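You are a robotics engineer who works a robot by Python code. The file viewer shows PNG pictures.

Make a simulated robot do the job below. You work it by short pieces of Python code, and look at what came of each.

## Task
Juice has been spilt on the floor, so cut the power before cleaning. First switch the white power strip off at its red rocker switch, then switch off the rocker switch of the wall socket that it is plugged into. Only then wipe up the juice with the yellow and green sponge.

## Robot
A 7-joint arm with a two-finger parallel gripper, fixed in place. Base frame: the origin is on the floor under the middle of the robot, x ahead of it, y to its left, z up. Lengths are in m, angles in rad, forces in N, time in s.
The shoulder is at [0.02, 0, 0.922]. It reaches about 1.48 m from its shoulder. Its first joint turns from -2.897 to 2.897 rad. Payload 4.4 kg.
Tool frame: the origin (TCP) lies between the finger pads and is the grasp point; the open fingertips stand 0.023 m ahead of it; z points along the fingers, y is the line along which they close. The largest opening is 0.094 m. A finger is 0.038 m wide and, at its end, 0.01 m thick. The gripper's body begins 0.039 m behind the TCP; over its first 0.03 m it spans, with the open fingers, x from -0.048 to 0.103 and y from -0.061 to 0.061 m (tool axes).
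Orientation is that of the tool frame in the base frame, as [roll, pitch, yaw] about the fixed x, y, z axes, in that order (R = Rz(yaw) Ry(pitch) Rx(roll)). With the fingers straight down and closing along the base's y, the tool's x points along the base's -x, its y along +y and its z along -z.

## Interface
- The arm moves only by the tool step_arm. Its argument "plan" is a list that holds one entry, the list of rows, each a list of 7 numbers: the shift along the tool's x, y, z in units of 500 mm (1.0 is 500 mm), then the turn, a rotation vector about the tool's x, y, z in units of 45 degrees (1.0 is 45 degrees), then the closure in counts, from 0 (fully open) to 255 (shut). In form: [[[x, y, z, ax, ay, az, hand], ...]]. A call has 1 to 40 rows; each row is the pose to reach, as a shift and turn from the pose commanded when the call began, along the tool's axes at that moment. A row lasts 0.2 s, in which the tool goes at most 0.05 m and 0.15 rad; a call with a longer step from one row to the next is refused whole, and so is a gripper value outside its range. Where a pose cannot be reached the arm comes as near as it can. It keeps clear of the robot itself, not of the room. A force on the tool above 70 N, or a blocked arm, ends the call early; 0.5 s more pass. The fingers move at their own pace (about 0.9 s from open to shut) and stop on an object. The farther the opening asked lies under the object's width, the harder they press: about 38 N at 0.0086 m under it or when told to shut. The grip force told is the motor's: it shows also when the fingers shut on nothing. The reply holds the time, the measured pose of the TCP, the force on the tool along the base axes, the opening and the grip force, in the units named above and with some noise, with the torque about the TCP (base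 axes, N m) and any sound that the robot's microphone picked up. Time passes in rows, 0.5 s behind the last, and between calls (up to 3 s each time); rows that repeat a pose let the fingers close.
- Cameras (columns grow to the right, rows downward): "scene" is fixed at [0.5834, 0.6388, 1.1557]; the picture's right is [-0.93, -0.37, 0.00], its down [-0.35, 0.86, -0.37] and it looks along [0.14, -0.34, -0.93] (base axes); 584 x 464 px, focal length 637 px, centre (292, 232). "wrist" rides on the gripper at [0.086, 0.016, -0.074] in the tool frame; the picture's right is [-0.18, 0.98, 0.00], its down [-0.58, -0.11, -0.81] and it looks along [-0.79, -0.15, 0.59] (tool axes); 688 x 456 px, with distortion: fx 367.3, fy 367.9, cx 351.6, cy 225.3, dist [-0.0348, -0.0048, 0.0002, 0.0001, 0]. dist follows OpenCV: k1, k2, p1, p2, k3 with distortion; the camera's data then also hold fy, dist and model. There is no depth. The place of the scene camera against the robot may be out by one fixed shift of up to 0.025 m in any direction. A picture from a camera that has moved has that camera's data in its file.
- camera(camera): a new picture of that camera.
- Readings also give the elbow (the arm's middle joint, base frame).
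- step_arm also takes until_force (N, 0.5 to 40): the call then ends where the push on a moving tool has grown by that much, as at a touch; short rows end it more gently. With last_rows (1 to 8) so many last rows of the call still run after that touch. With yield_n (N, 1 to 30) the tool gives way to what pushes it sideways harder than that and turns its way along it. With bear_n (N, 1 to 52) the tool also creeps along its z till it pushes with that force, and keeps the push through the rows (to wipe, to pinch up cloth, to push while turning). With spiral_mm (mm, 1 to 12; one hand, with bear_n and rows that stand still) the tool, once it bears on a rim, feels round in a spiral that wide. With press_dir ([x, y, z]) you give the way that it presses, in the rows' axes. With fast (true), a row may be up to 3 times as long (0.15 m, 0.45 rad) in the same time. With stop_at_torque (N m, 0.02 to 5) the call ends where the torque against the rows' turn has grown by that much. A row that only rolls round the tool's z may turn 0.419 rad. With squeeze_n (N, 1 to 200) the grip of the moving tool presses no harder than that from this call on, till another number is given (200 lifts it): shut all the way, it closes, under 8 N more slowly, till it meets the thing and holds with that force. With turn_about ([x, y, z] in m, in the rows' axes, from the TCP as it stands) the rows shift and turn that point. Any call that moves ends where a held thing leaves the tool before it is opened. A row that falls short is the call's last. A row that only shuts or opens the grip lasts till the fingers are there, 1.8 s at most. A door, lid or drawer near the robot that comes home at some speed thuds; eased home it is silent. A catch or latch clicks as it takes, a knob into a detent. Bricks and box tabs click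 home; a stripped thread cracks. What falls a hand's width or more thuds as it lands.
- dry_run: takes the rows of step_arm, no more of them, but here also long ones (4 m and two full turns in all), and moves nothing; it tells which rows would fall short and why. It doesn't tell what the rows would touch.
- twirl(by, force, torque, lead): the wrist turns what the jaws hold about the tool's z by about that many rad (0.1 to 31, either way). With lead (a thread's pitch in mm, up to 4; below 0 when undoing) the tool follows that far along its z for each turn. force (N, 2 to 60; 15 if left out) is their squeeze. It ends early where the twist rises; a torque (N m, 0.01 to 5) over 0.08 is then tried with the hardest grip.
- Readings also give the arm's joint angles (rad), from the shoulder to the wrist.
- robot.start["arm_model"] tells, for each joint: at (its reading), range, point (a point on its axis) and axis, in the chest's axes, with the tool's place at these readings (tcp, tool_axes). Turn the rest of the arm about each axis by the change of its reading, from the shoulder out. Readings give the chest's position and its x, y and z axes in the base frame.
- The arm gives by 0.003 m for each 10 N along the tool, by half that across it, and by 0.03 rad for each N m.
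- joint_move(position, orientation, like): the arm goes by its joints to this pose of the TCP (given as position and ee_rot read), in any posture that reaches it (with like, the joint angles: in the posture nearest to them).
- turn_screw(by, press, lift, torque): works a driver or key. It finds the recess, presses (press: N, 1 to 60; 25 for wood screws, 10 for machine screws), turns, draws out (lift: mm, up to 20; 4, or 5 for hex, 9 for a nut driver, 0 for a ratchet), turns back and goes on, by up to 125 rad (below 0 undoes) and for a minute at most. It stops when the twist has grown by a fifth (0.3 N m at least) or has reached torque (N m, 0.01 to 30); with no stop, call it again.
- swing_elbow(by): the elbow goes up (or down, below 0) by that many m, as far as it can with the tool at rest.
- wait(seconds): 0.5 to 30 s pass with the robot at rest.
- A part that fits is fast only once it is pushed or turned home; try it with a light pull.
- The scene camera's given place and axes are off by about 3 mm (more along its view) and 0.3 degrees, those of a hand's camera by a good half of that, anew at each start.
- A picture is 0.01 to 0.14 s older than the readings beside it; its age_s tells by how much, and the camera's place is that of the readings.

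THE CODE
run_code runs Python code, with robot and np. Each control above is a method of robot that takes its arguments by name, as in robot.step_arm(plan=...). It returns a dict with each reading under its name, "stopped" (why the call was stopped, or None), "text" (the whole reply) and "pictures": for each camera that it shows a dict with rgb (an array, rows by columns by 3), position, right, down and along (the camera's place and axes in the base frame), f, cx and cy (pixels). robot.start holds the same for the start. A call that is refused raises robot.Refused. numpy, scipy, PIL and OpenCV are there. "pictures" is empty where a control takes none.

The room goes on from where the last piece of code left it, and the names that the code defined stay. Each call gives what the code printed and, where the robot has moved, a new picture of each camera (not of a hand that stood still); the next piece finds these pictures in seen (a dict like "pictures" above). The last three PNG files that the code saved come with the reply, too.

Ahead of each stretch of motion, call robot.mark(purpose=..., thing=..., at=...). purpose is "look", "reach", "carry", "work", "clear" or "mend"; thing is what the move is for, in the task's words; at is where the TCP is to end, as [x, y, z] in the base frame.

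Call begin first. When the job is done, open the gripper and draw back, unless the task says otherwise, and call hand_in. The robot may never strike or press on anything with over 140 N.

Request:
begin()

```text
The code runs in /workdir/runs/start0.
time: 0.0
position: [0.5031, 0.7258, 0.5548]
ee_rot: [-3.141, 0.0, 3.14]
contact_force: [0.3, 0.3, -0.5]
ft_torque: [-0.01, 0.02, -0.03]
opening: 0.0941
finger_force: 0.0
joint angles: [-0.984, 0.73, 0.41, 1.546, 0.0, 0.454, 0.984]
elbow: [0.3244, 0.4632, 1.2696]
chest position: [-0.0009, 0.0, 0.9221]
chest axes: [[1.0, 0.0, 0.0], [0.0, 1.0, 0.0], [0.0, 0.0, 1.0]]
at 0 s; pictures: scene, wrist
```

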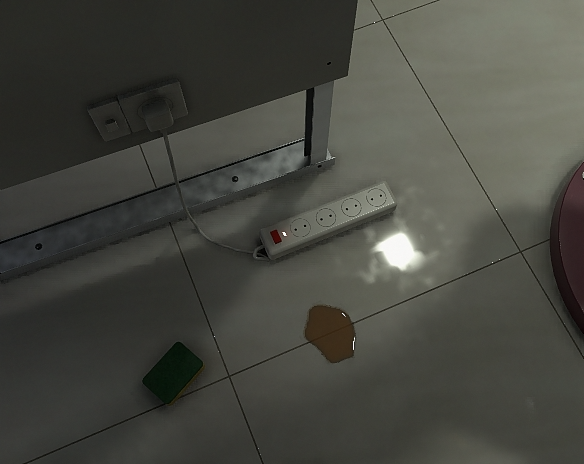

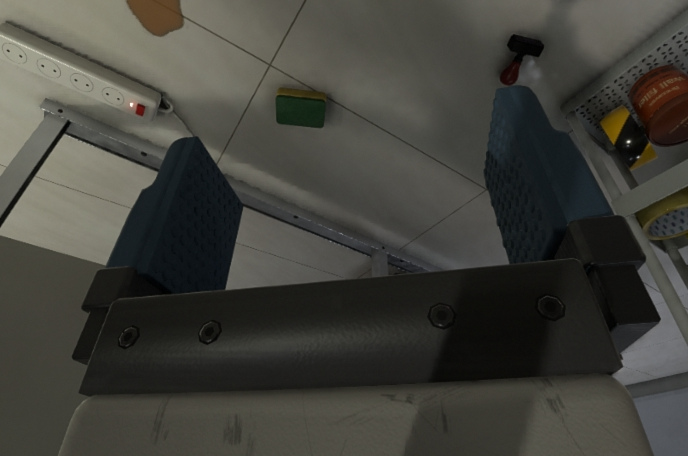

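```python
import pprint, cv2
from PIL import Image
s=robot.start
for k,v in s.items():
    if k!='pictures': print(k, v)
for n,p in s['pictures'].items():
    print(n,{k:(v if k!='rgb' else v.shape) for k,v in p.items()})
def save(img,name,box=None,z=3,gamma=1.0):
    a=np.array(img)
    if box: a=a[box[1]:box[3],box[0]:box[2]]
    a=(255*(a/255.)**gamma).astype(np.uint8)
    a=cv2.resize(a,None,fx=z,fy=z,interpolation=cv2.INTER_CUBIC)
    Image.fromarray(a).save(name)
save(s['pictures']['scene']['rgb'],'a.png',z=2,gamma=0.6)
save(s['pictures']['wrist']['rgb'],'b.png',z=2,gamma=0.6)
save(s['pictures']['scene']['rgb'],'c.png',box=(70,60,220,170),z=7,gamma=0.5)
```

```text
stopped None
text time: 0.0
position: [0.5031, 0.7258, 0.5548]
ee_rot: [-3.141, 0.0, 3.14]
contact_force: [0.3, 0.3, -0.5]
ft_torque: [-0.01, 0.02, -0.03]
opening: 0.0941
finger_force: 0.0
joint angles: [-0.984, 0.73, 0.41, 1.546, 0.0, 0.454, 0.984]
elbow: [0.3244, 0.4632, 1.2696]
chest position: [-0.0009, 0.0, 0.9221]
chest axes: [[1.0, 0.0, 0.0], [0.0, 1.0, 0.0], [0.0, 0.0, 1.0]]
time 0.0
position [0.5031, 0.7258, 0.5548]
ee_rot [-3.141, 0.0, 3.14]
contact_force [0.3, 0.3, -0.5]
ft_torque [-0.01, 0.02, -0.03]
opening 0.0941
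finger_force 0.0
joint angles [-0.984, 0.73, 0.41, 1.546, 0.0, 0.454, 0.984]
elbow [0.3244, 0.4632, 1.2696]
chest position [-0.0009, 0.0, 0.9221]
chest axes [[1.0, 0.0, 0.0], [0.0, 1.0, 0.0], [0.0, 0.0, 1.0]]
arm_model {'at': [-0.98454, 0.73007, 0.40963, 1.54706, -0.00035, 0.45466, 0.98471], 'range': [[-2.86234, 2.86234], [-1.46608, 2.05949], [-0.45379, 1.65806], [0.03491, 2.56563], [-2.86234, 2.86234], [-2.00713, 2.00713], [-3.00197, 3.00197]], 'point': [[0.02, 0.0, -0.2219], [0.02, 0.0, 0.0], [0.1447, 0.1878, 0.2519], [0.326, 0.4606, 0.3486], [0.3988, 0.5703, 0.1907], [0.5019, 0.7255, -0.1905], [0.5019, 0.7255, -0.2605]], 'axis': [[0.0, 0.0, -1.0], [-0.833, 0.5533, 0.0], [-0.833, 0.5533, 0.0], [-0.833, 0.5533, 0.0], [0.243, 0.3658, -0.8984], [-0.8331, 0.5531, -0.0001], [0.0001, 0.0, -1.0]], 'slides': [False, False, False, False, False, False, False], 'tcp': [0.5019, 0.7255, -0.3675], 'tool_axes': [[-1.0, 0.0, -0.0001], [0.0, 1.0, 0.0], [0.0001, 0.0, -1.0]]}
scene {'position': array([0.5834, 0.6388, 1.1557]), 'right': array([-0.9277, -0.3734,  0.    ]), 'down': array([-0.3473,  0.8629, -0.3672]), 'along': array([ 0.1371, -0.3406, -0.9301]), 'f': 637.4, 'cx': 292.0, 'cy': 232.0, 'age_s': 0.102, 'rgb': (464, 584, 3)}
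wrist {'position': array([0.4134, 0.7424, 0.6306]), 'right': array([ 1.841e-01,  9.829e-01, -4.000e-04]), 'down': array([ 0.58  , -0.1084,  0.8074]), 'along': array([ 0.7935, -0.1488, -0.5901]), 'f': 367.3, 'cx': 351.6, 'cy': 225.3, 'fy': 367.9, 'dist': array([-0.0348, -0.0048,  0.0002,  0.0001,  0.    ]), 'model': 'radial', 'age_s': 0.047, 'rgb': (456, 688, 3)}
at 0 s; pictures: a.png, b.png, c.png
```

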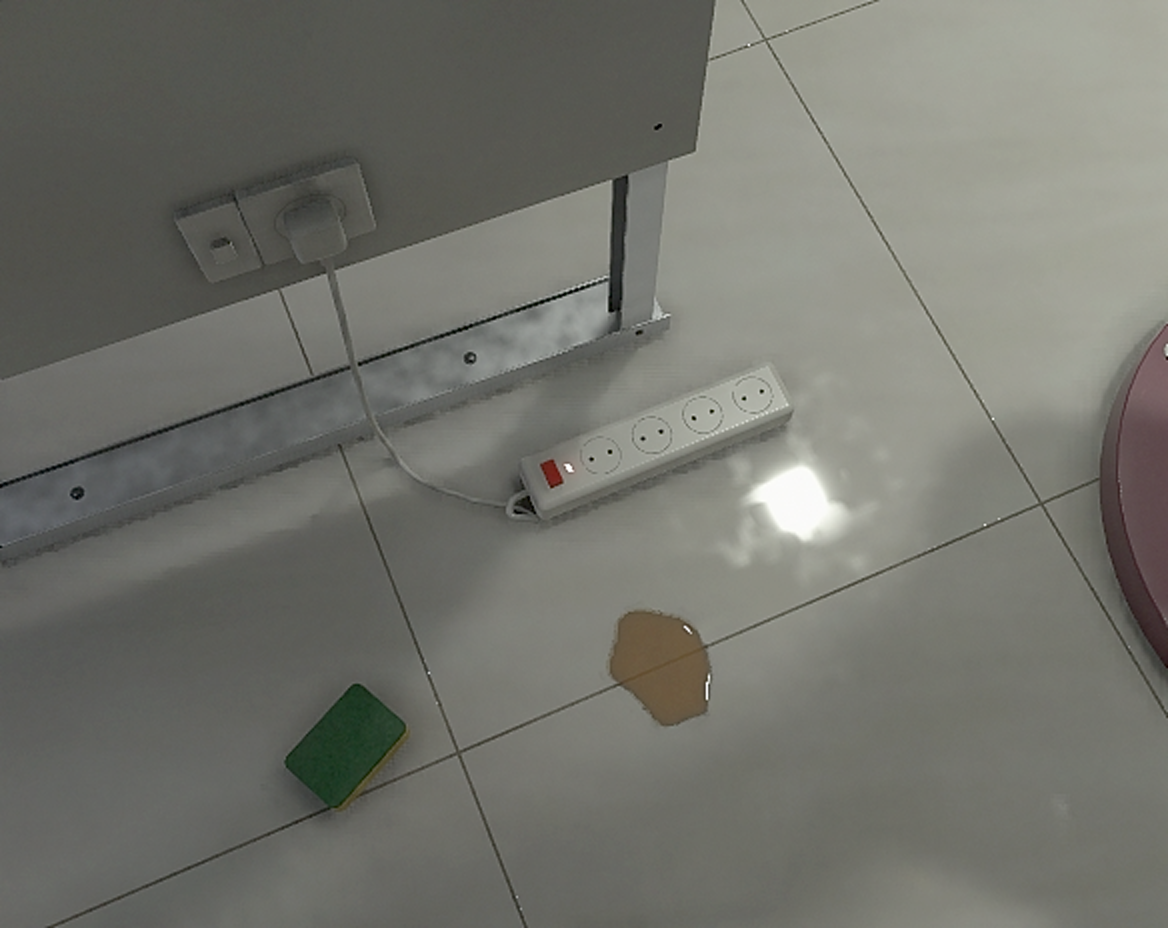

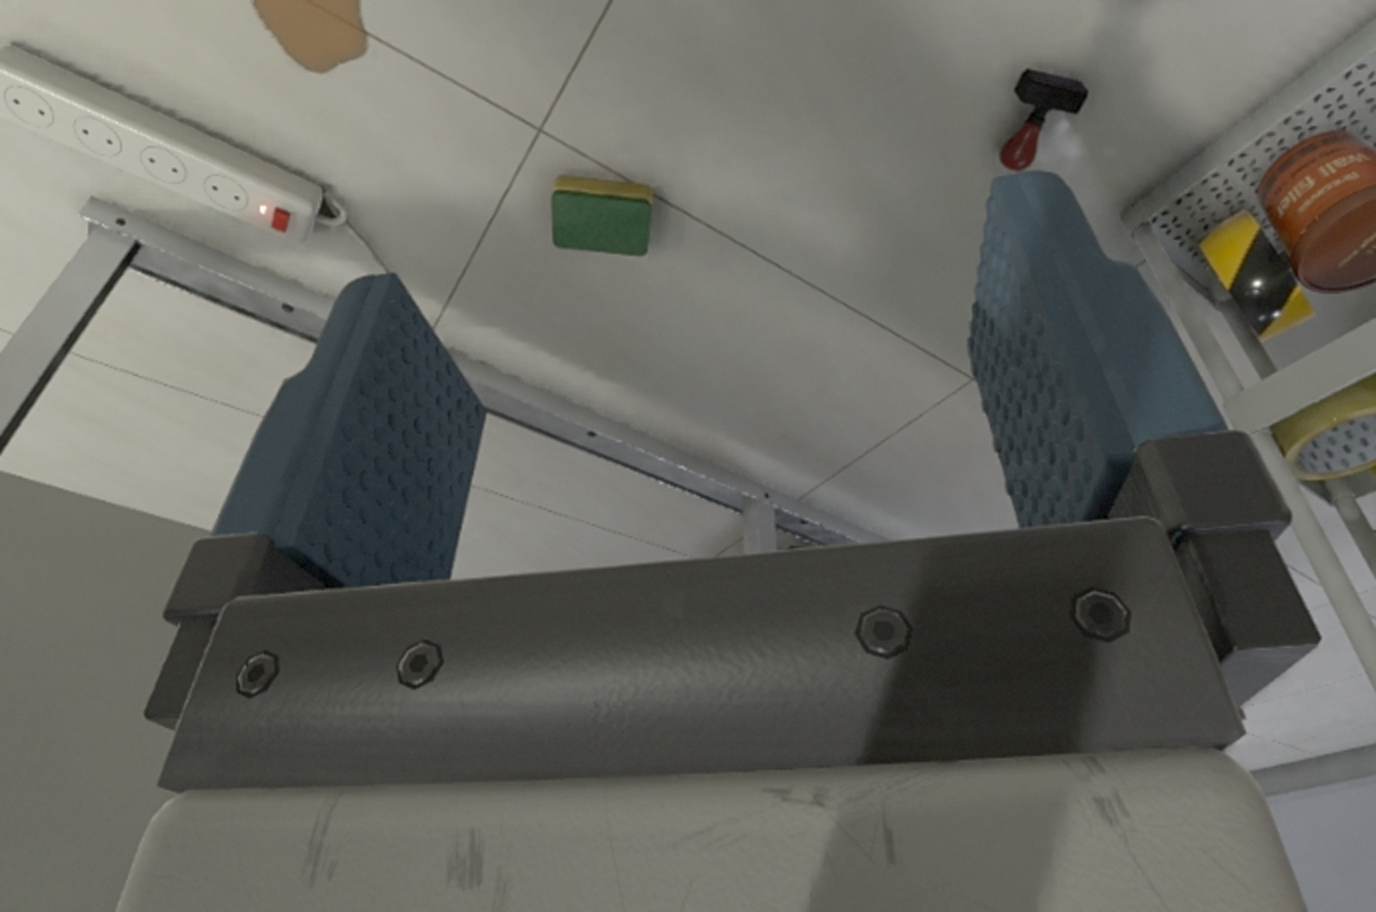

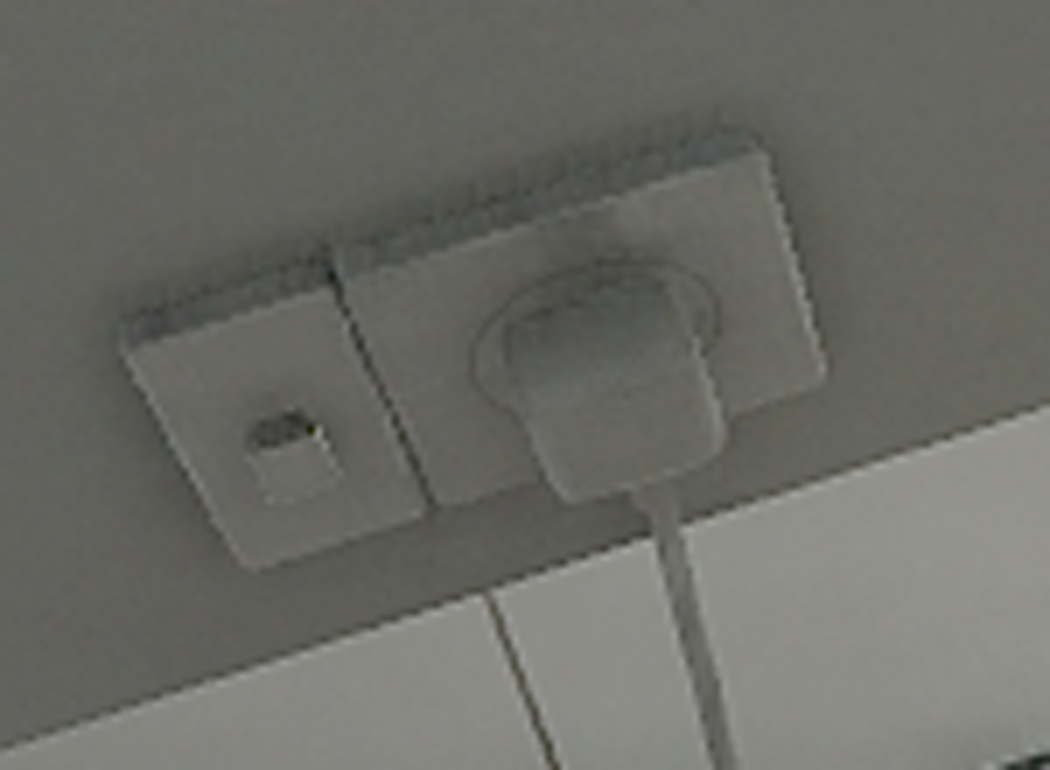

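```python
from scipy.spatial.transform import Rotation as Rot
def ray(p,uv):
    u,v=uv
    if 'dist' in p and p['dist'] is not None:
        K=np.array([[p['f'],0,p['cx']],[0,p.get('fy',p['f']),p['cy']],[0,0,1]])
        x,y=cv2.undistortPoints(np.array([[[u,v]]],float),K,np.array(p['dist'],float))[0,0]
    else:
        x=(u-p['cx'])/p['f']; y=(v-p['cy'])/p['f']
    d=np.array(p['along'])+x*np.array(p['right'])+y*np.array(p['down'])
    return np.array(p['position'],float),d/np.linalg.norm(d)
def onz(p,uv,z=0):
    o,d=ray(p,uv); return o+d*(z-o[2])/d[2]
def onplane(p,uv,p0,n):
    o,d=ray(p,uv); return o+d*np.dot(np.array(p0)-o,n)/np.dot(d,n)
def proj(p,X):
    X=np.array(X,float)-p['position']
    x,y,z=X@p['right'],X@p['down'],X@p['along']
    x/=z;y/=z
    if 'dist' in p:
        k1,k2,p1,p2,k3=p['dist']; r2=x*x+y*y
        f=1+k1*r2+k2*r2*r2+k3*r2**3
        x,y=x*f+2*p1*x*y+p2*(r2+2*x*x), y*f+p1*(r2+2*y*y)+2*p2*x*y
    return np.array([p['f']*x+p['cx'],p.get('fy',p['f'])*y+p['cy']])
def tri(*obs):
    A=np.zeros((3,3));b=np.zeros(3);rs=[]
    for p,uv in obs:
        o,d=ray(p,uv);M=np.eye(3)-np.outer(d,d);A+=M;b+=M@o;rs.append((o,M))
    X=np.linalg.solve(A,b)
    return X,[float(np.linalg.norm(M@(X-o))) for o,M in rs]
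np.set_printoptions(precision=4,suppress=True)
S0=s['pictures']['scene'];W0=s['pictures']['wrist']
def avgpic(cam,n=8):
    ps=[robot.camera(camera=cam)['pictures'][cam] for i in range(n)]
    p=dict(ps[-1]); p['rgb']=np.mean([q['rgb'].astype(float) for q in ps],0)
    for k in ['position','right','down','along']:
        p[k]=np.mean([q[k] for q in ps],0)
    return p
S0a=avgpic('scene');W0a=avgpic('wrist')
print('tile cross',onz(S0,(229.5,375.5)),onz(W0,(270,65)))
print('strip sw',tri((S0,(276,236.7)),(W0,(140.3,109.7))))
print('lamp',tri((S0,(284.5,234)),(W0,(131.5,105))))
print('screw',tri((S0,(235,178.7)),(W0,(144,154))))
save(S0a['rgb'],'a.png',box=(240,170,410,280),z=7,gamma=0.7)
save(W0a['rgb'],'b.png',box=(0,0,200,170),z=6,gamma=0.8)
save(S0a['rgb'],'c.png',box=(80,70,200,150),z=10,gamma=0.5)
```

```text
tile cross [0.7544 0.5136 0.    ] [0.7452 0.5279 0.    ]
strip sw (array([0.7766, 0.2417, 0.0148]), [0.00027219659681711975, 0.0002721965968172503])
lamp (array([0.7639, 0.2299, 0.0132]), [0.0003259188088798238, 0.00032591880887977877])
screw (array([ 0.9084,  0.1453, -0.0157]), [0.0008693201462084894, 0.0008693201462085419])
at 0 s; pictures: a.png, b.png, c.png
```

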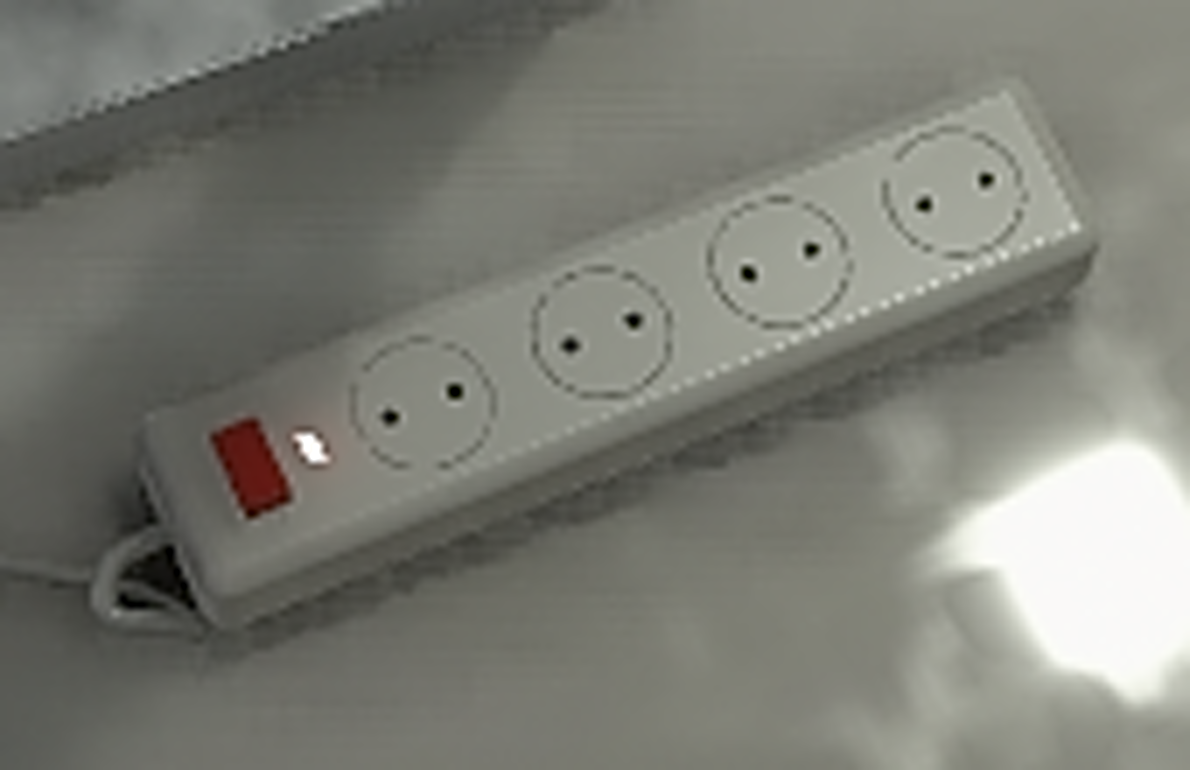

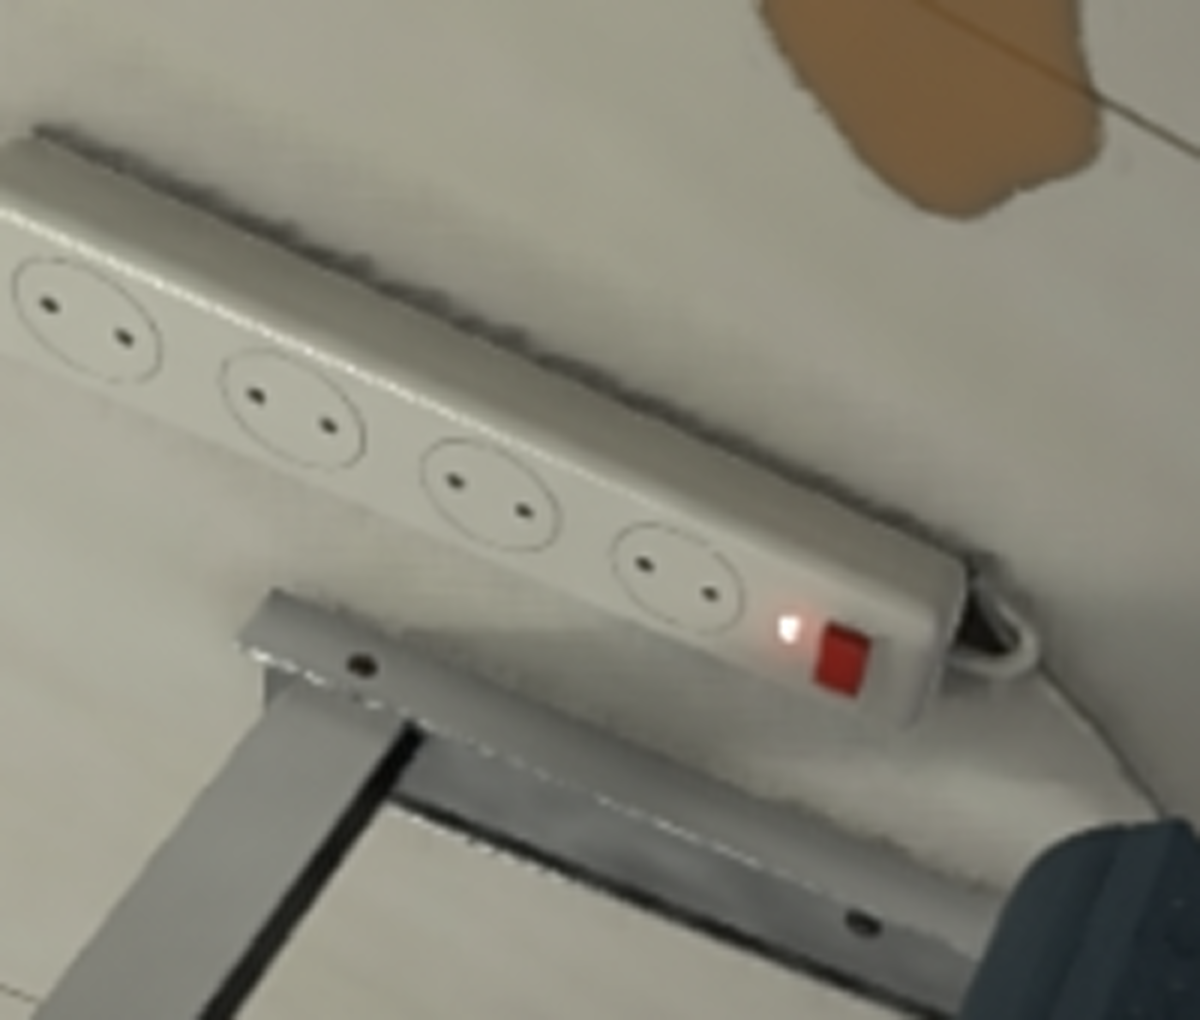

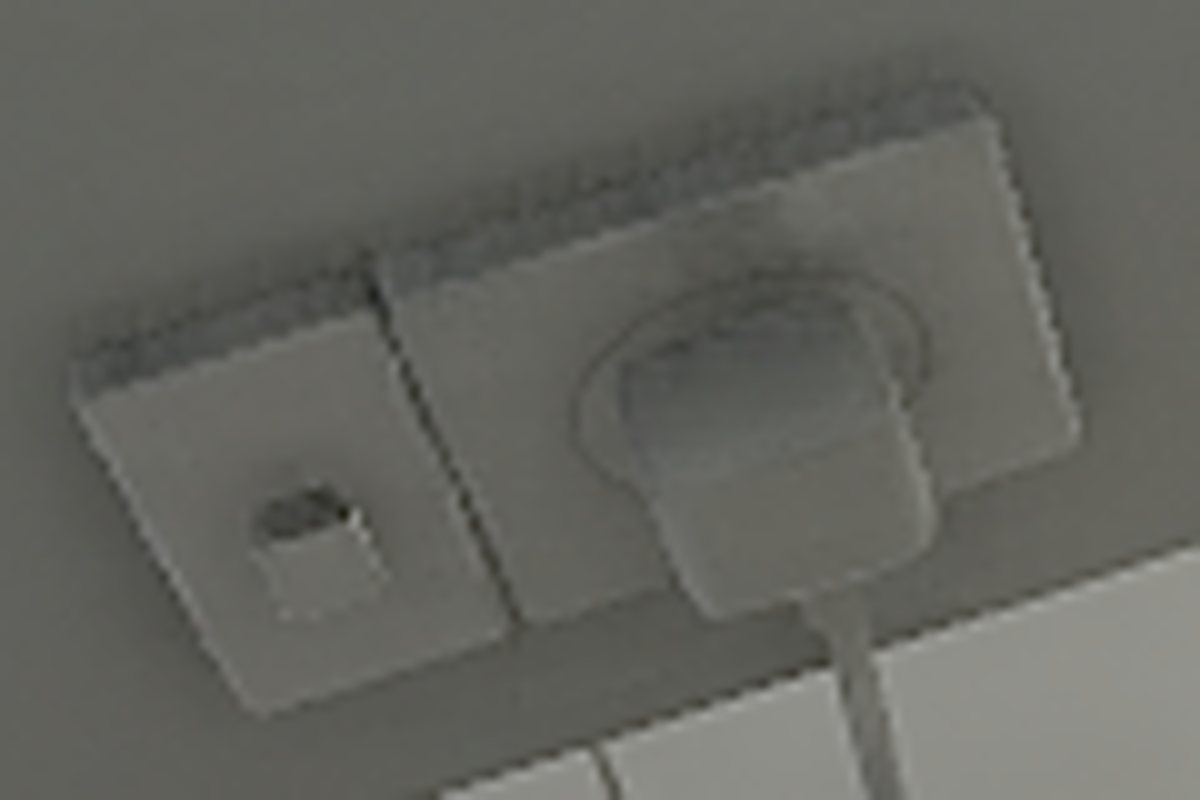

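```python
from scipy.optimize import least_squares
def Z(box,z,pts): return [(box[0]+(x+.5)/z-.5,box[1]+(y+.5)/z-.5) for x,y in pts]
hs=Z((240,170),7,[(986,180),(924,204),(812,249),(748,273),(633,320),(570,345),(454,391),(390,416),(311,448),(250,468)])
hw=Z((0,0),6,[(50,304),(125,337),(256,396),(329,426),(456,482),(524,511),(644,564),(711,593),(790,628),(842,662)])
def shifted(p,d):
    q=dict(p);q['position']=np.array(p['position'])+d;return q
fl=[((229.2,375.3),(269.8,64.8))]
def res(x):
    q=shifted(S0a,x[:3]);r=[]
    for a,b in zip(hs[:8],hw[:8]): r+=list((onz(q,a,x[3])-onz(W0a,b,x[3]))[:2])
    for a,b in fl: r+=list(3*(onz(q,a,0)-onz(W0a,b,0))[:2])
    r+=list(x[:3]*0.05)
    return r
o=least_squares(res,[0,0,0,0.04]);print(o.x,np.abs(o.fun).max())
Sq=shifted(S0a,o.x[:3])
for a,b in zip(hs,hw): print(tri((Sq,a),(W0a,b)))
print('track base', [onz(Sq,u) for u in [(335,166),(170,223),(3,280)]])
print('track w', [onz(W0a,u) for u in [(46,98),(165,148)]])
print('stud screw',tri((Sq,(319.5,166)),(W0a,(60,110.5))))
print('puddle',[onz(Sq,u) for u in [(320,305),(305,335),(335,362),(354,355),(355,325),(330,333)]])
print('sponge',[tri((Sq,a),(W0a,b)) for a,b in [((178.5,341),(275,123)),((204,362),(275.5,95)),((168,404),(326,100)),((142,381),(324,128))]])
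print('robot base edge',[onz(Sq,u,0.0) for u in [(550,250),(560,300)]])
```

```text
[-0.0121  0.0153  0.0112  0.0324] 0.001014493863156607
(array([0.607 , 0.102 , 0.0315]), [0.0001623073066526372, 0.0001623073066526101])
(array([0.6207, 0.1155, 0.0316]), [0.0002241011611282472, 0.00022410116112835533])
(array([0.6449, 0.1408, 0.0333]), [0.0001851814935600613, 0.0001851814935601208])
(array([0.6589, 0.1536, 0.0317]), [6.749090530761566e-05, 6.749090530745352e-05])
(array([0.6832, 0.1791, 0.0329]), [0.0001447337528826194, 0.00014473375288260354])
(array([0.6966, 0.1924, 0.0325]), [0.0002320025091323422, 0.00023200250913224128])
(array([0.721 , 0.2171, 0.033 ]), [0.0005092192160436473, 0.0005092192160437104])
(array([0.7348, 0.2305, 0.0327]), [0.00026333060186204007, 0.000263330601861817])
(array([0.7512, 0.2476, 0.0333]), [0.00020682829371361966, 0.0002068282937137951])
(array([0.7632, 0.2609, 0.039 ]), [0.0005729036389917423, 0.0005729036389917026])
track base [array([0.7158, 0.0588, 0.    ]), array([0.9745, 0.2992, 0.    ]), array([1.219 , 0.5246, 0.    ])]
track w [array([0.7196, 0.0561, 0.    ]), array([0.89, 0.22, 0.  ])]
stud screw (array([0.7428, 0.0792, 0.0171]), [3.383558067579445e-05, 3.383558067578967e-05])
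puddle [array([0.6392, 0.3442, 0.    ]), array([0.6445, 0.4079, 0.    ]), array([0.5756, 0.4337, 0.    ]), array([0.5478, 0.4088, 0.    ]), array([0.5651, 0.3556, 0.    ]), array([0.6029, 0.3871, 0.    ])]
sponge [(array([0.8468, 0.5079, 0.036 ]), [0.002355579335995917, 0.002355579335995697]), (array([0.792 , 0.5253, 0.0249]), [0.0003822922980140823, 0.0003822922980142819]), (array([0.8198, 0.6157, 0.0255]), [0.0006068932932060223, 0.0006068932932060245]), (array([0.8773, 0.5978, 0.0341]), [0.0006398621299467878, 0.0006398621299468252])]
robot base edge [array([0.2634, 0.0742, 0.    ]), array([0.2222, 0.1659, 0.    ])]
at 0 s; pictures: none, as the robot has not moved
```

```python
dS=o.x[:3]
P0=np.array([0.7175,0.0575,0]);ang=np.arctan2(0.466,0.503)
tw=np.array([np.cos(ang),np.sin(ang),0]);nw=np.array([-np.sin(ang),np.cos(ang),0])
print(np.degrees(ang))
def wc(X): return np.array([(X-P0)@tw,(X-P0)@nw,X[2]])
for off in [0,0.0125,0.025]:
    print('off',off)
    for nm,u in [('panel corner',(347.5,75.5)),('panel bottom left',(0,189)),('panel side top',(357,0)),('plateTL',(87.5,110)),('plateTR',(179,81.5)),('plateBR',(187.5,114)),('plateBL',(105.5,141.5)),('rocker',(111.5,126))]:
        X=onplane(Sq,u,P0+off*nw,nw);print(nm,X,wc(X))
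    for u in [(0,236),(105,264)]:
        X=onplane(W0a,u,P0+off*nw,nw);print('wrist panel bottom',X,wc(X))
print('strip sw',wc(np.array([0.7632,0.2609,0.039])))
print('tcp',wc(np.array(s['position'])),'shoulder',wc(np.array([0.02,0,0.92])))
print('shelf',onz(W0a,(563,108)),onz(W0a,(688,15)),onz(W0a,(524,45)))
```

```text
42.81329777760645
off 0
panel corner [0.7161 0.0562 0.3083] [-0.002  -0.      0.3083]
panel bottom left [1.1278 0.4376 0.3064] [0.5593 0.     0.3064]
panel side top [0.7169 0.057  0.4803] [-0.0008  0.      0.4803]
plateTL [1.0028 0.3218 0.4267] [0.3889 0.     0.4267]
plateTR [0.9082 0.2342 0.4261] [ 0.26   -0.      0.4261]
plateBR [0.9089 0.2348 0.3436] [0.2609 0.     0.3436]
plateBL [1.0021 0.3212 0.3408] [0.388  0.     0.3408]
rocker [0.9888 0.3089 0.3739] [ 0.3699 -0.      0.3739]
wrist panel bottom [0.7674 0.1038 0.3116] [ 0.0681 -0.      0.3116]
wrist panel bottom [0.881 0.209 0.308] [0.2229 0.     0.308 ]
off 0.0125
panel corner [0.7127 0.0701 0.3283] [0.005  0.0125 0.3283]
panel bottom left [1.1149 0.4427 0.3264] [0.5533 0.0125 0.3264]
panel side top [0.7135 0.0709 0.4963] [0.0062 0.0125 0.4963]
plateTL [0.9928 0.3296 0.4439] [0.3868 0.0125 0.4439]
plateTR [0.9004 0.2439 0.4434] [0.2609 0.0125 0.4434]
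plateBR [0.901  0.2446 0.3628] [0.2617 0.0125 0.3628]
plateBL [0.9921 0.3289 0.3601] [0.3859 0.0125 0.3601]
rocker [0.9791 0.3169 0.3924] [0.3682 0.0125 0.3924]
wrist panel bottom [0.7612 0.115  0.3172] [0.0712 0.0125 0.3172]
wrist panel bottom [0.8728 0.2184 0.3137] [0.2233 0.0125 0.3137]
off 0.025
panel corner [0.7093 0.084  0.3483] [0.012  0.025  0.3483]
panel bottom left [1.1019 0.4477 0.3465] [0.5472 0.025  0.3465]
panel side top [0.7101 0.0848 0.5123] [0.0131 0.025  0.5123]
plateTL [0.9827 0.3373 0.4611] [0.3847 0.025  0.4611]
plateTR [0.8925 0.2537 0.4606] [0.2617 0.025  0.4606]
plateBR [0.8932 0.2543 0.382 ] [0.2626 0.025  0.382 ]
plateBL [0.982  0.3367 0.3793] [0.3838 0.025  0.3793]
rocker [0.9694 0.3249 0.4108] [0.3665 0.025  0.4108]
wrist panel bottom [0.755  0.1263 0.3228] [0.0742 0.025  0.3228]
wrist panel bottom [0.8645 0.2278 0.3194] [0.2236 0.025  0.3194]
strip sw [0.1718 0.1182 0.039 ]
tcp [0.2969 0.636  0.5548] shoulder [-0.5507  0.4318  0.92  ]
shelf [0.9411 1.0839 0.    ] [0.7767 1.2498 0.    ] [0.7893 0.9805 0.    ]
at 0 s; pictures: none, as the robot has not moved
```

```python
from scipy.spatial.transform import Slerp
class St: pass
st=St(); st.p=np.array(s['position']); st.R=Rot.from_euler('xyz',s['ee_rot']); st.g=0; st.last=s
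def Rxz(x,z):
    z=np.array(z,float);z/=np.linalg.norm(z);x=np.array(x,float);x-=z*(x@z);x/=np.linalg.norm(x)
    return Rot.from_matrix(np.c_[x,np.cross(z,x),z])
def rows_of(poses):
    out=[]
    for p,R,g in poses:
        d=st.R.inv().apply(np.array(p)-st.p)/0.5
        r=(st.R.inv()*R).as_rotvec()/(np.pi/4)
        out.append([*map(float,d),*map(float,r),float(g)])
    return out
def prof(n,ramp=3):
    v=np.array([min(1,(i+.7)/ramp,(n-i-.3)/ramp) for i in range(n)]);return np.cumsum(v)/v.sum()
def bez(P,t):
    P=[np.array(p,float) for p in P]
    while len(P)>1: P=[a+(b-a)*t for a,b in zip(P[:-1],P[1:])]
    return P[0]
def path(ctrl,R1,g1=None,p0=None,R0=None,g0=None,step=0.045,astep=0.13,rspan=(0,1),gspan=(0,1),ramp=3):
    p0=st.p if p0 is None else p0;R0=st.R if R0 is None else R0;g0=st.g if g0 is None else g0;g1=g0 if g1 is None else g1
    ts=np.linspace(0,1,400);Q=np.array([bez([p0]+list(ctrl),t) for t in ts])
    L=np.r_[0,np.cumsum(np.linalg.norm(np.diff(Q,axis=0),axis=1))]+ts*1e-9
    sl=Slerp([0,1],Rot.concatenate([R0,R1]))
    for n in range(1,80):
        out=[]
        for u in prof(n,ramp):
            p=np.array([np.interp(u*L[-1],L,Q[:,k]) for k in range(3)])
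            R=sl(float(np.clip((u-rspan[0])/(rspan[1]-rspan[0]),0,1)))
            g=g0+(g1-g0)*float(np.clip((u-gspan[0])/(gspan[1]-gspan[0]),0,1))
            out.append((p,R,round(g)))
        al=[(p0,R0,g0)]+out
        if all(np.linalg.norm(a[0]-b[0])<=step and (a[1].inv()*b[1]).magnitude()<=astep for a,b in zip(al[:-1],al[1:])): return out
def go(poses,**kw):
    r=robot.step_arm(plan=[rows_of(poses)],**kw);st.last=r
    print(r['text'])
    if r['stopped'] or 'bear_n' in kw or 'until_force' in kw or 'yield_n' in kw:
        st.p=np.array(r['position']);st.R=poses[-1][1]
    else: st.p=np.array(poses[-1][0]);st.R=poses[-1][1]
    st.g=poses[-1][2]
    return r
def dry(poses):
    r=robot.dry_run(plan=[rows_of(poses)]);print(r['text']);return r
a=np.radians(45.2);ts_=np.array([np.cos(a),np.sin(a),0]);ns_=np.array([-np.sin(a),np.cos(a),0]);up=np.array([0,0,1.])
R1=Rxz(-ts_,-up)
sw=np.array([0.7632,0.2609,0.039])
h1=sw+0.008*ns_+up*(0.023+0.058)
pl=path([h1+up*0.12+ns_*0.12],R1,255,gspan=(0.1,0.7)) 
pl=path([h1+up*0.14+ns_*0.10,h1],R1,255,gspan=(0.1,0.7))
print(len(pl));r=dry(pl);print(r.keys())
```

```text
18
every row is in reach
dict_keys(['stopped', 'text', 'every row is in reach', 'pictures'])
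at 0 s; pictures: scene, wrist
```

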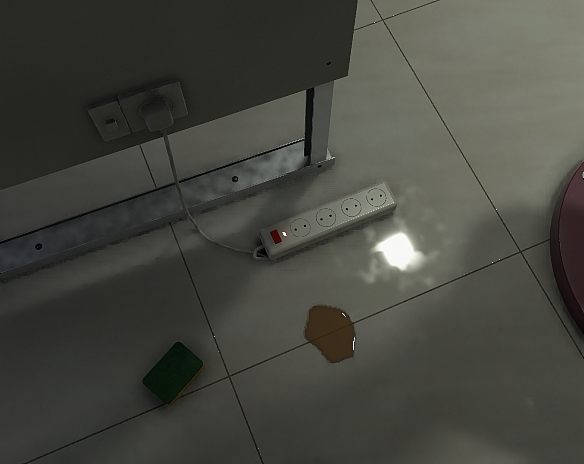

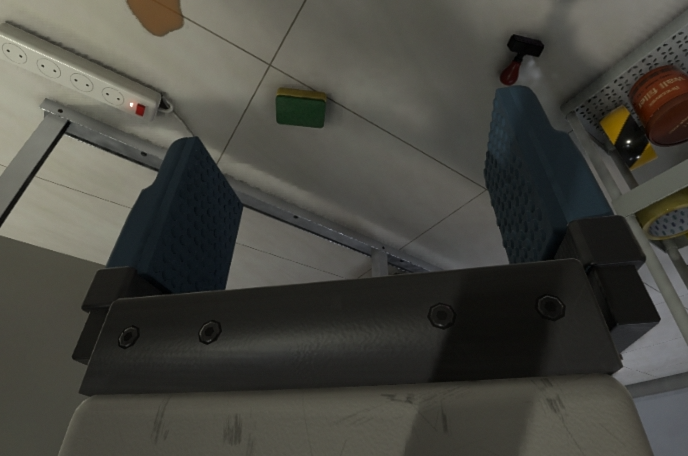

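```python
robot.mark(purpose="reach",thing="red rocker switch of the power strip",at=h1.tolist())
r=go(pl)
W1=avgpic('wrist',6)
print(proj(W1,sw))
save(W1['rgb'],'a.png',z=2,gamma=0.7)
```

```text
time: 4.2
position: [0.7572, 0.2657, 0.1189]
ee_rot: [3.138, -0.001, -2.353]
contact_force: [0.3, 0.7, -0.1]
ft_torque: [0.02, -0.01, -0.01]
opening: 0.0
finger_force: 29.3
joint angles: [-0.347, 1.257, 0.536, 1.196, 0.017, 0.155, -0.461]
elbow: [0.622, 0.2177, 0.9043]
joints allow a turn about the tool's z of: [3.491, -2.443]
chest position: [-0.0009, 0.0, 0.9221]
chest axes: [[1.0, -0.0001, 0.0], [0.0001, 1.0, 0.0], [0.0, 0.0, 1.0]]
[331.6091  63.9599]
at 4 s; pictures: scene, wrist, a.png
```

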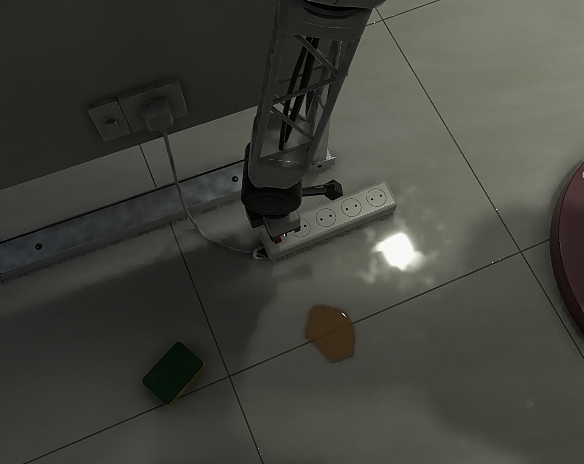

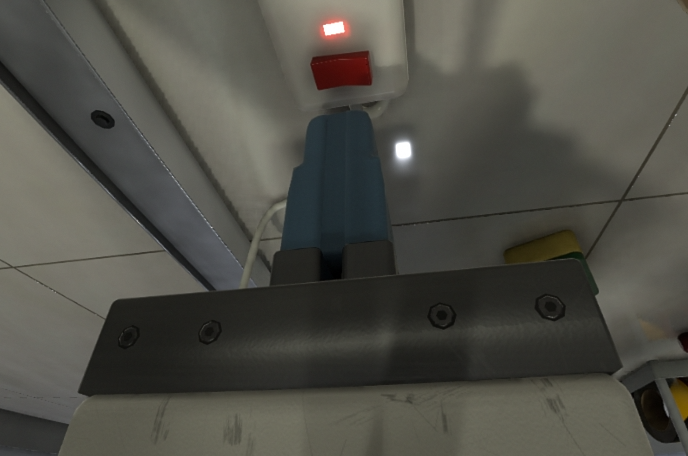

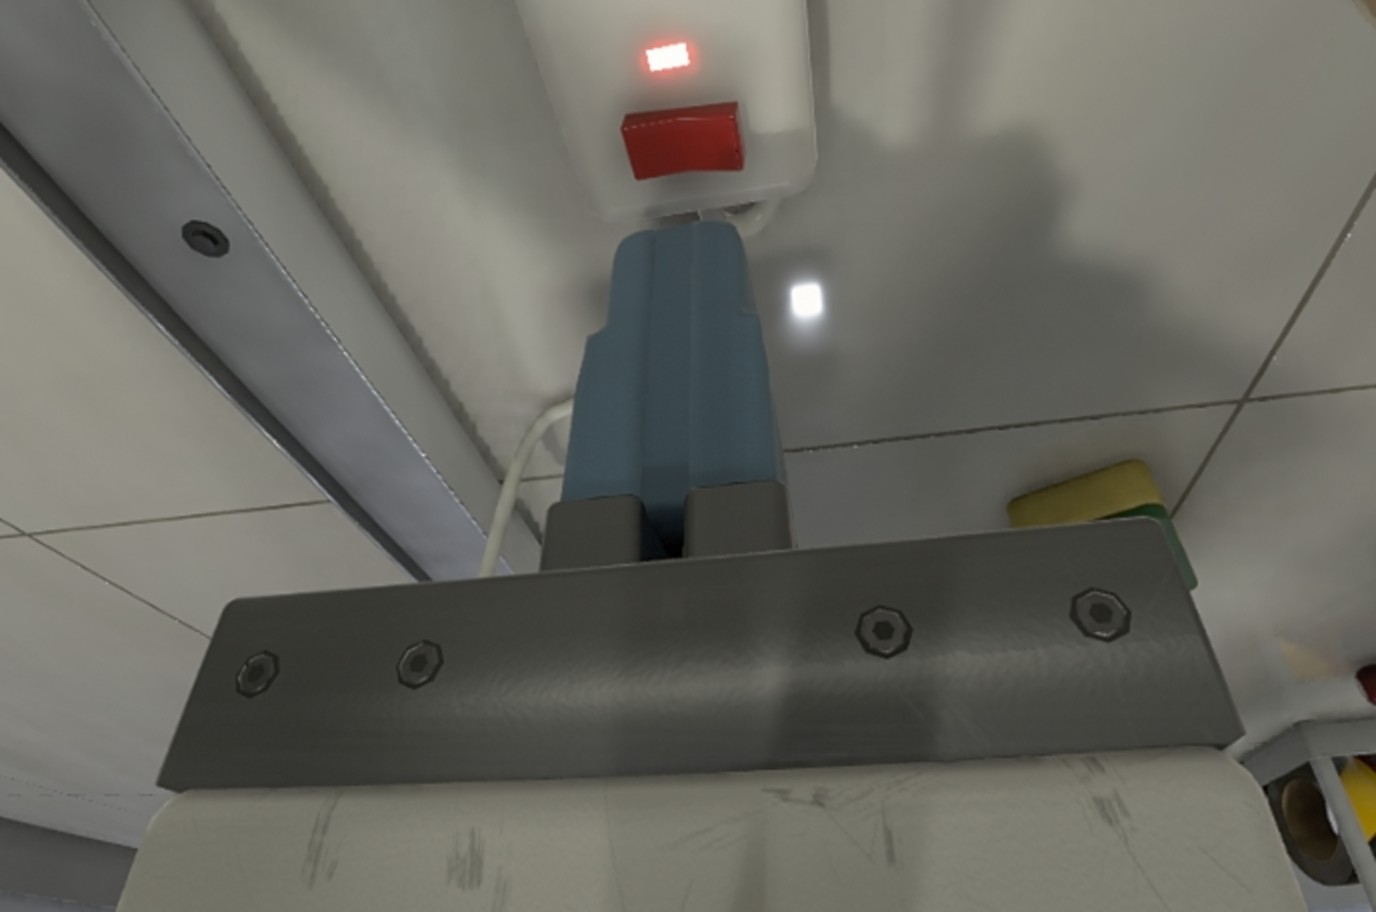

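```python
save(W1['rgb'],'a.png',box=(295,10,395,130),z=10,gamma=0.7)
c=W1['rgb'][40:100,300:385,0]; c=np.clip((c-40)/(130-40),0,1)*255
Image.fromarray(cv2.resize(c.astype(np.uint8),None,fx=14,fy=14,interpolation=cv2.INTER_CUBIC)).save('b.png')
save(W0a['rgb'],'c.png',box=(122,95,157,125),z=28,gamma=0.7)
print(tri((W1,(333.5,28)),(W0a,hw[8]),(Sq,hs[8])),tri((W1,(333.5,28)),(W0a,hw[8])),tri((W1,(333.5,28)),(Sq,hs[8])))
print('tile',onz(W1,(621.5,200.3)),onz(W0a,fl[0][1]))
print({k:v for k,v in W1.items() if k!='rgb'})
```

```text
(array([0.749 , 0.2517, 0.0398]), [0.0011190996911184022, 0.001418066038082559, 0.0020294733563552846]) (array([0.7482, 0.2527, 0.0398]), [0.0006516823714863954, 0.0006516823714864374]) (array([0.7488, 0.2517, 0.0429]), [0.0011949292177895372, 0.0011949292177893397])
tile [0.7456 0.534  0.    ] [0.7447 0.5276 0.    ]
{'position': array([0.685 , 0.2174, 0.1946]), 'right': array([-0.5679,  0.8231,  0.0025]), 'down': array([0.4893, 0.3351, 0.8052]), 'along': array([ 0.6619,  0.4584, -0.5931]), 'f': 367.3, 'cx': 351.6, 'cy': 225.3, 'fy': 367.9, 'dist': array([-0.0348, -0.0048,  0.0002,  0.0001,  0.    ]), 'model': 'radial', 'age_s': 0.017}
at 4 s; pictures: a.png, b.png, c.png
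```

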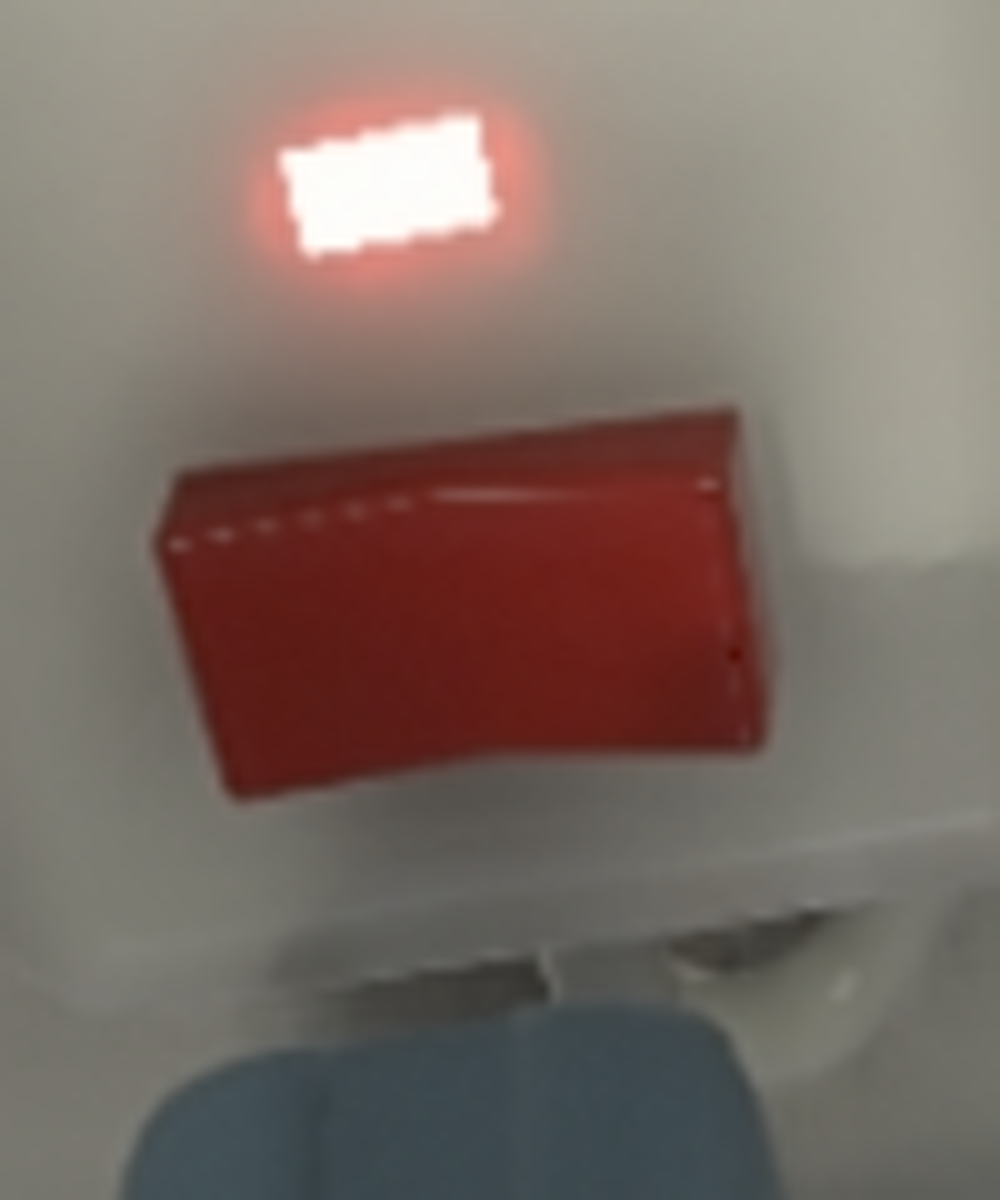

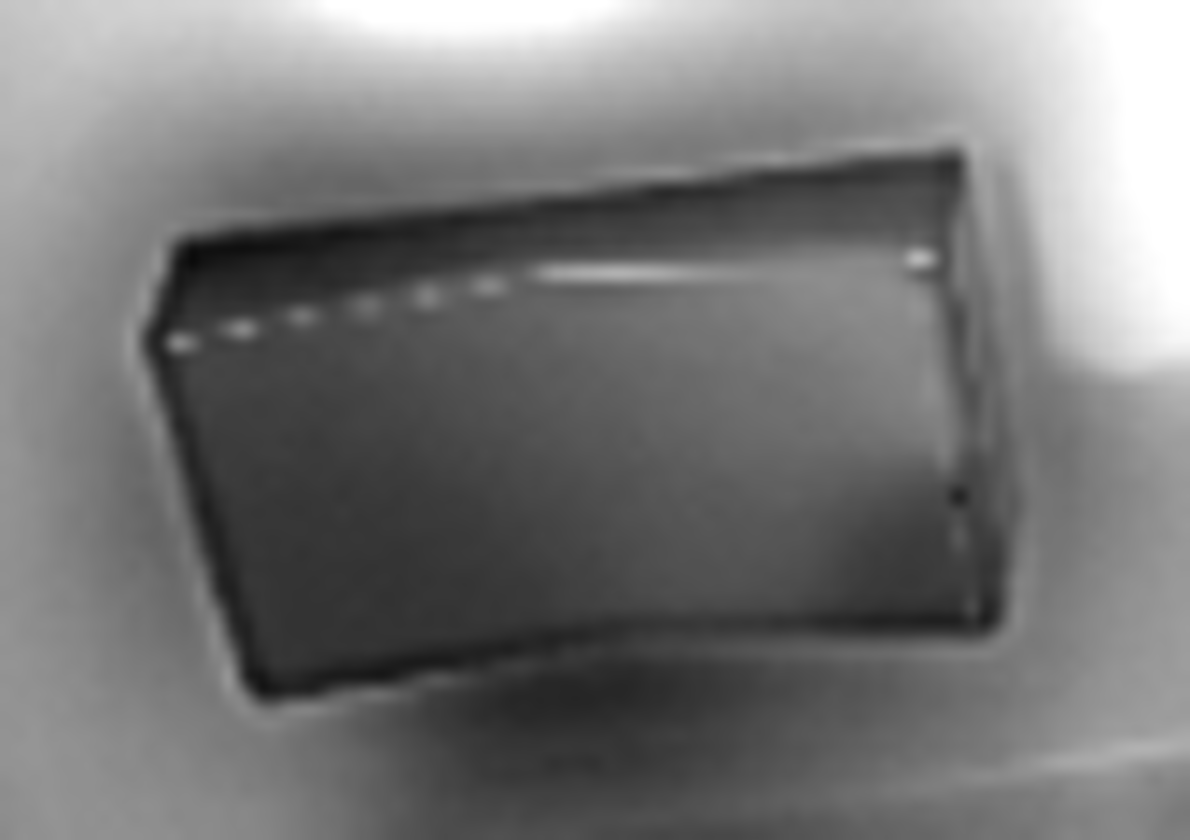

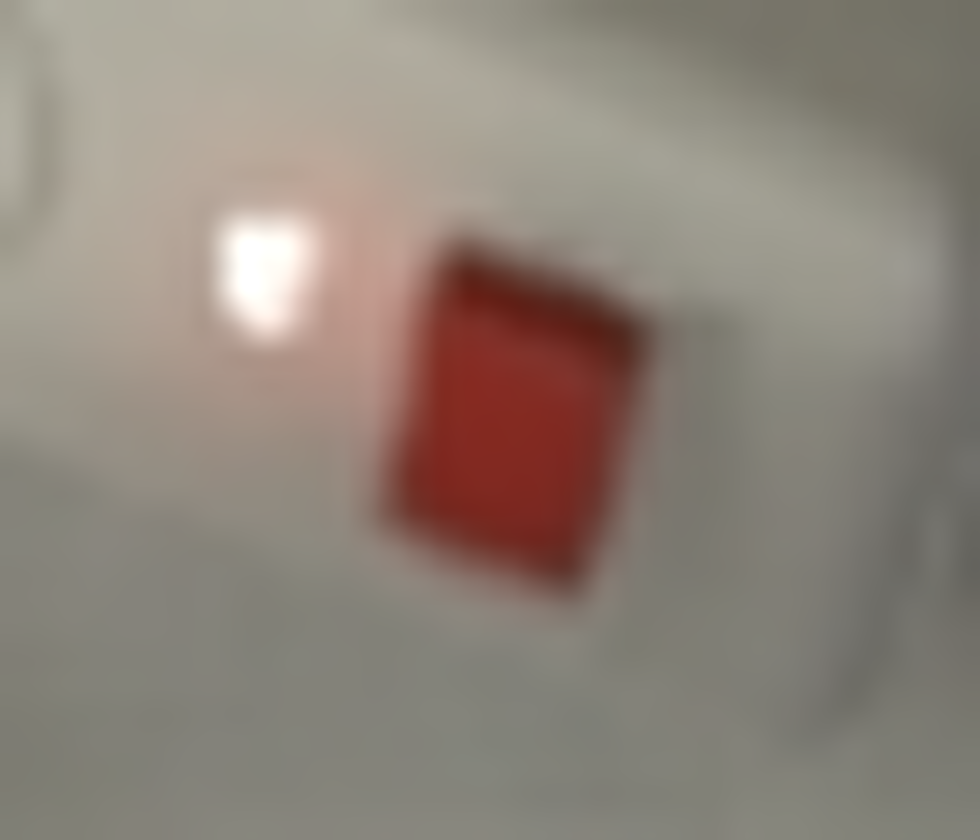

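```python
B=(300,40)
base=Z(B,14,[(175,238),(965,147)])
near=Z(B,14,[(180,343),(240,328),(303,317),(365,306),(428,297),(490,286),(560,272),(680,274),(920,259)])
far=Z(B,14,[(258,705),(430,665),(600,630),(800,636),(995,637)])
for zt in [0.035,0.040]:
    b=[onz(W1,u,zt) for u in base]
    d=b[1]-b[0];print('base',b,np.linalg.norm(d),np.degrees(np.arctan2(d[1],d[0]))-90)
    for aa in [45.2,np.degrees(np.arctan2(d[1],d[0]))-90]:
        a=np.radians(aa);t_=np.array([np.cos(a),np.sin(a),0]);n_=np.array([-np.sin(a),np.cos(a),0])
        c=(b[0]+b[1])/2
        print(aa,'near',[np.round([(X-c)@n_*1000,(X[2]-zt)*1000],1).tolist() for X in [onplane(W1,u,c,t_) for u in base+near]])
        print(aa,'far',[np.round([(X-c)@n_*1000,(X[2]-zt)*1000],1).tolist() for X in [onplane(W1,u,c+0.014*t_,t_) for u in far]])
lam=[onz(W1,u,0.04) for u in Z((295,10),10,[(280,150),(478,113),(497,220),(305,257)])]
print(lam,[np.degrees(np.arctan2(*(lam[i]-lam[j])[1::-1])) for i,j in [(1,0),(2,3),(3,0),(2,1)]])
e=[onz(W1,u,0.036) for u in [(258,0),(298,103),(403.5,0),(408.5,80)]]
print(e,[np.degrees(np.arctan2(*(e[i]-e[j])[1::-1])) for i,j in [(1,0),(3,2)]])
# fingertip projection
Rm=Rot.from_euler('xyz',st.last['ee_rot']);pm=np.array(st.last['position'])
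for q in [(0.019,-0.01,0.023),(0.019,0.01,0.023),(0.019,0,0.023),(0.01,0,0.023),(0.0,0,0.023)]:print(q,proj(W1,pm+Rm.apply(q)))
```

```text
base [array([0.7672, 0.2528, 0.035 ]), array([0.7502, 0.272 , 0.035 ])] 0.025665986630209057 41.294609529487616
45.2 near [[-13.2, -1.7], [12.9, 1.6], [-12.6, 4.9], [-10.6, 4.7], [-8.5, 4.7], [-6.5, 4.7], [-4.4, 4.9], [-2.4, 4.9], [-0.1, 4.8], [3.7, 6.2], [11.3, 7.9]]
45.2 far [[-13.7, 3.6], [-7.7, 3.0], [-1.8, 2.6], [5.1, 5.0], [11.6, 6.9]]
41.294609529487616 near [[-12.8, 0.0], [12.8, 0.0], [-12.3, 6.5], [-10.4, 6.0], [-8.3, 5.8], [-6.4, 5.5], [-4.3, 5.4], [-2.4, 5.2], [-0.1, 4.8], [3.7, 5.8], [11.2, 6.5]]
41.294609529487616 far [[-12.5, 5.0], [-6.6, 3.8], [-0.8, 2.8], [6.0, 4.4], [12.5, 5.6]]
base [array([0.7646, 0.2516, 0.04  ]), array([0.7482, 0.2703, 0.04  ])] 0.0248619143673579 41.294609529487644
45.2 near [[-12.7, -1.6], [12.5, 1.6], [-12.2, 4.8], [-10.3, 4.5], [-8.2, 4.6], [-6.3, 4.6], [-4.3, 4.7], [-2.3, 4.7], [-0.1, 4.7], [3.6, 6.0], [10.9, 7.6]]
45.2 far [[-13.5, 2.8], [-7.6, 2.2], [-1.8, 1.8], [4.9, 4.1], [11.2, 6.0]]
41.294609529487644 near [[-12.4, 0.0], [12.4, 0.0], [-11.9, 6.3], [-10.0, 5.8], [-8.1, 5.6], [-6.2, 5.4], [-4.2, 5.3], [-2.3, 5.0], [-0.1, 4.7], [3.6, 5.6], [10.9, 6.3]]
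41.294609529487644 far [[-12.2, 4.2], [-6.5, 3.0], [-0.9, 2.0], [5.8, 3.6], [12.1, 4.8]]
[array([0.7501, 0.2483, 0.04  ]), array([0.7443, 0.2542, 0.04  ]), array([0.7475, 0.2573, 0.04  ]), array([0.7533, 0.2515, 0.04  ])] [np.float64(134.7366063742411), np.float64(135.29084738270072), np.float64(44.59238977166138), np.float64(43.813269576839765)]
[array([0.758 , 0.2226, 0.036 ]), array([0.792 , 0.2589, 0.036 ]), array([0.725 , 0.2708, 0.036 ]), array([0.7508, 0.2962, 0.036 ])] [np.float64(46.882278216370985), np.float64(44.60554059678134)]
(0.019, -0.01, 0.023) [304.7071 104.3035]
(0.019, 0.01, 0.023) [367.6952  94.0419]
(0.019, 0, 0.023) [335.7862  99.2042]
(0.01, 0, 0.023) [341.7195 122.4221]
(0.0, 0, 0.023) [347.5583 145.2899]
at 4 s; pictures: none, as the robot has not moved
```

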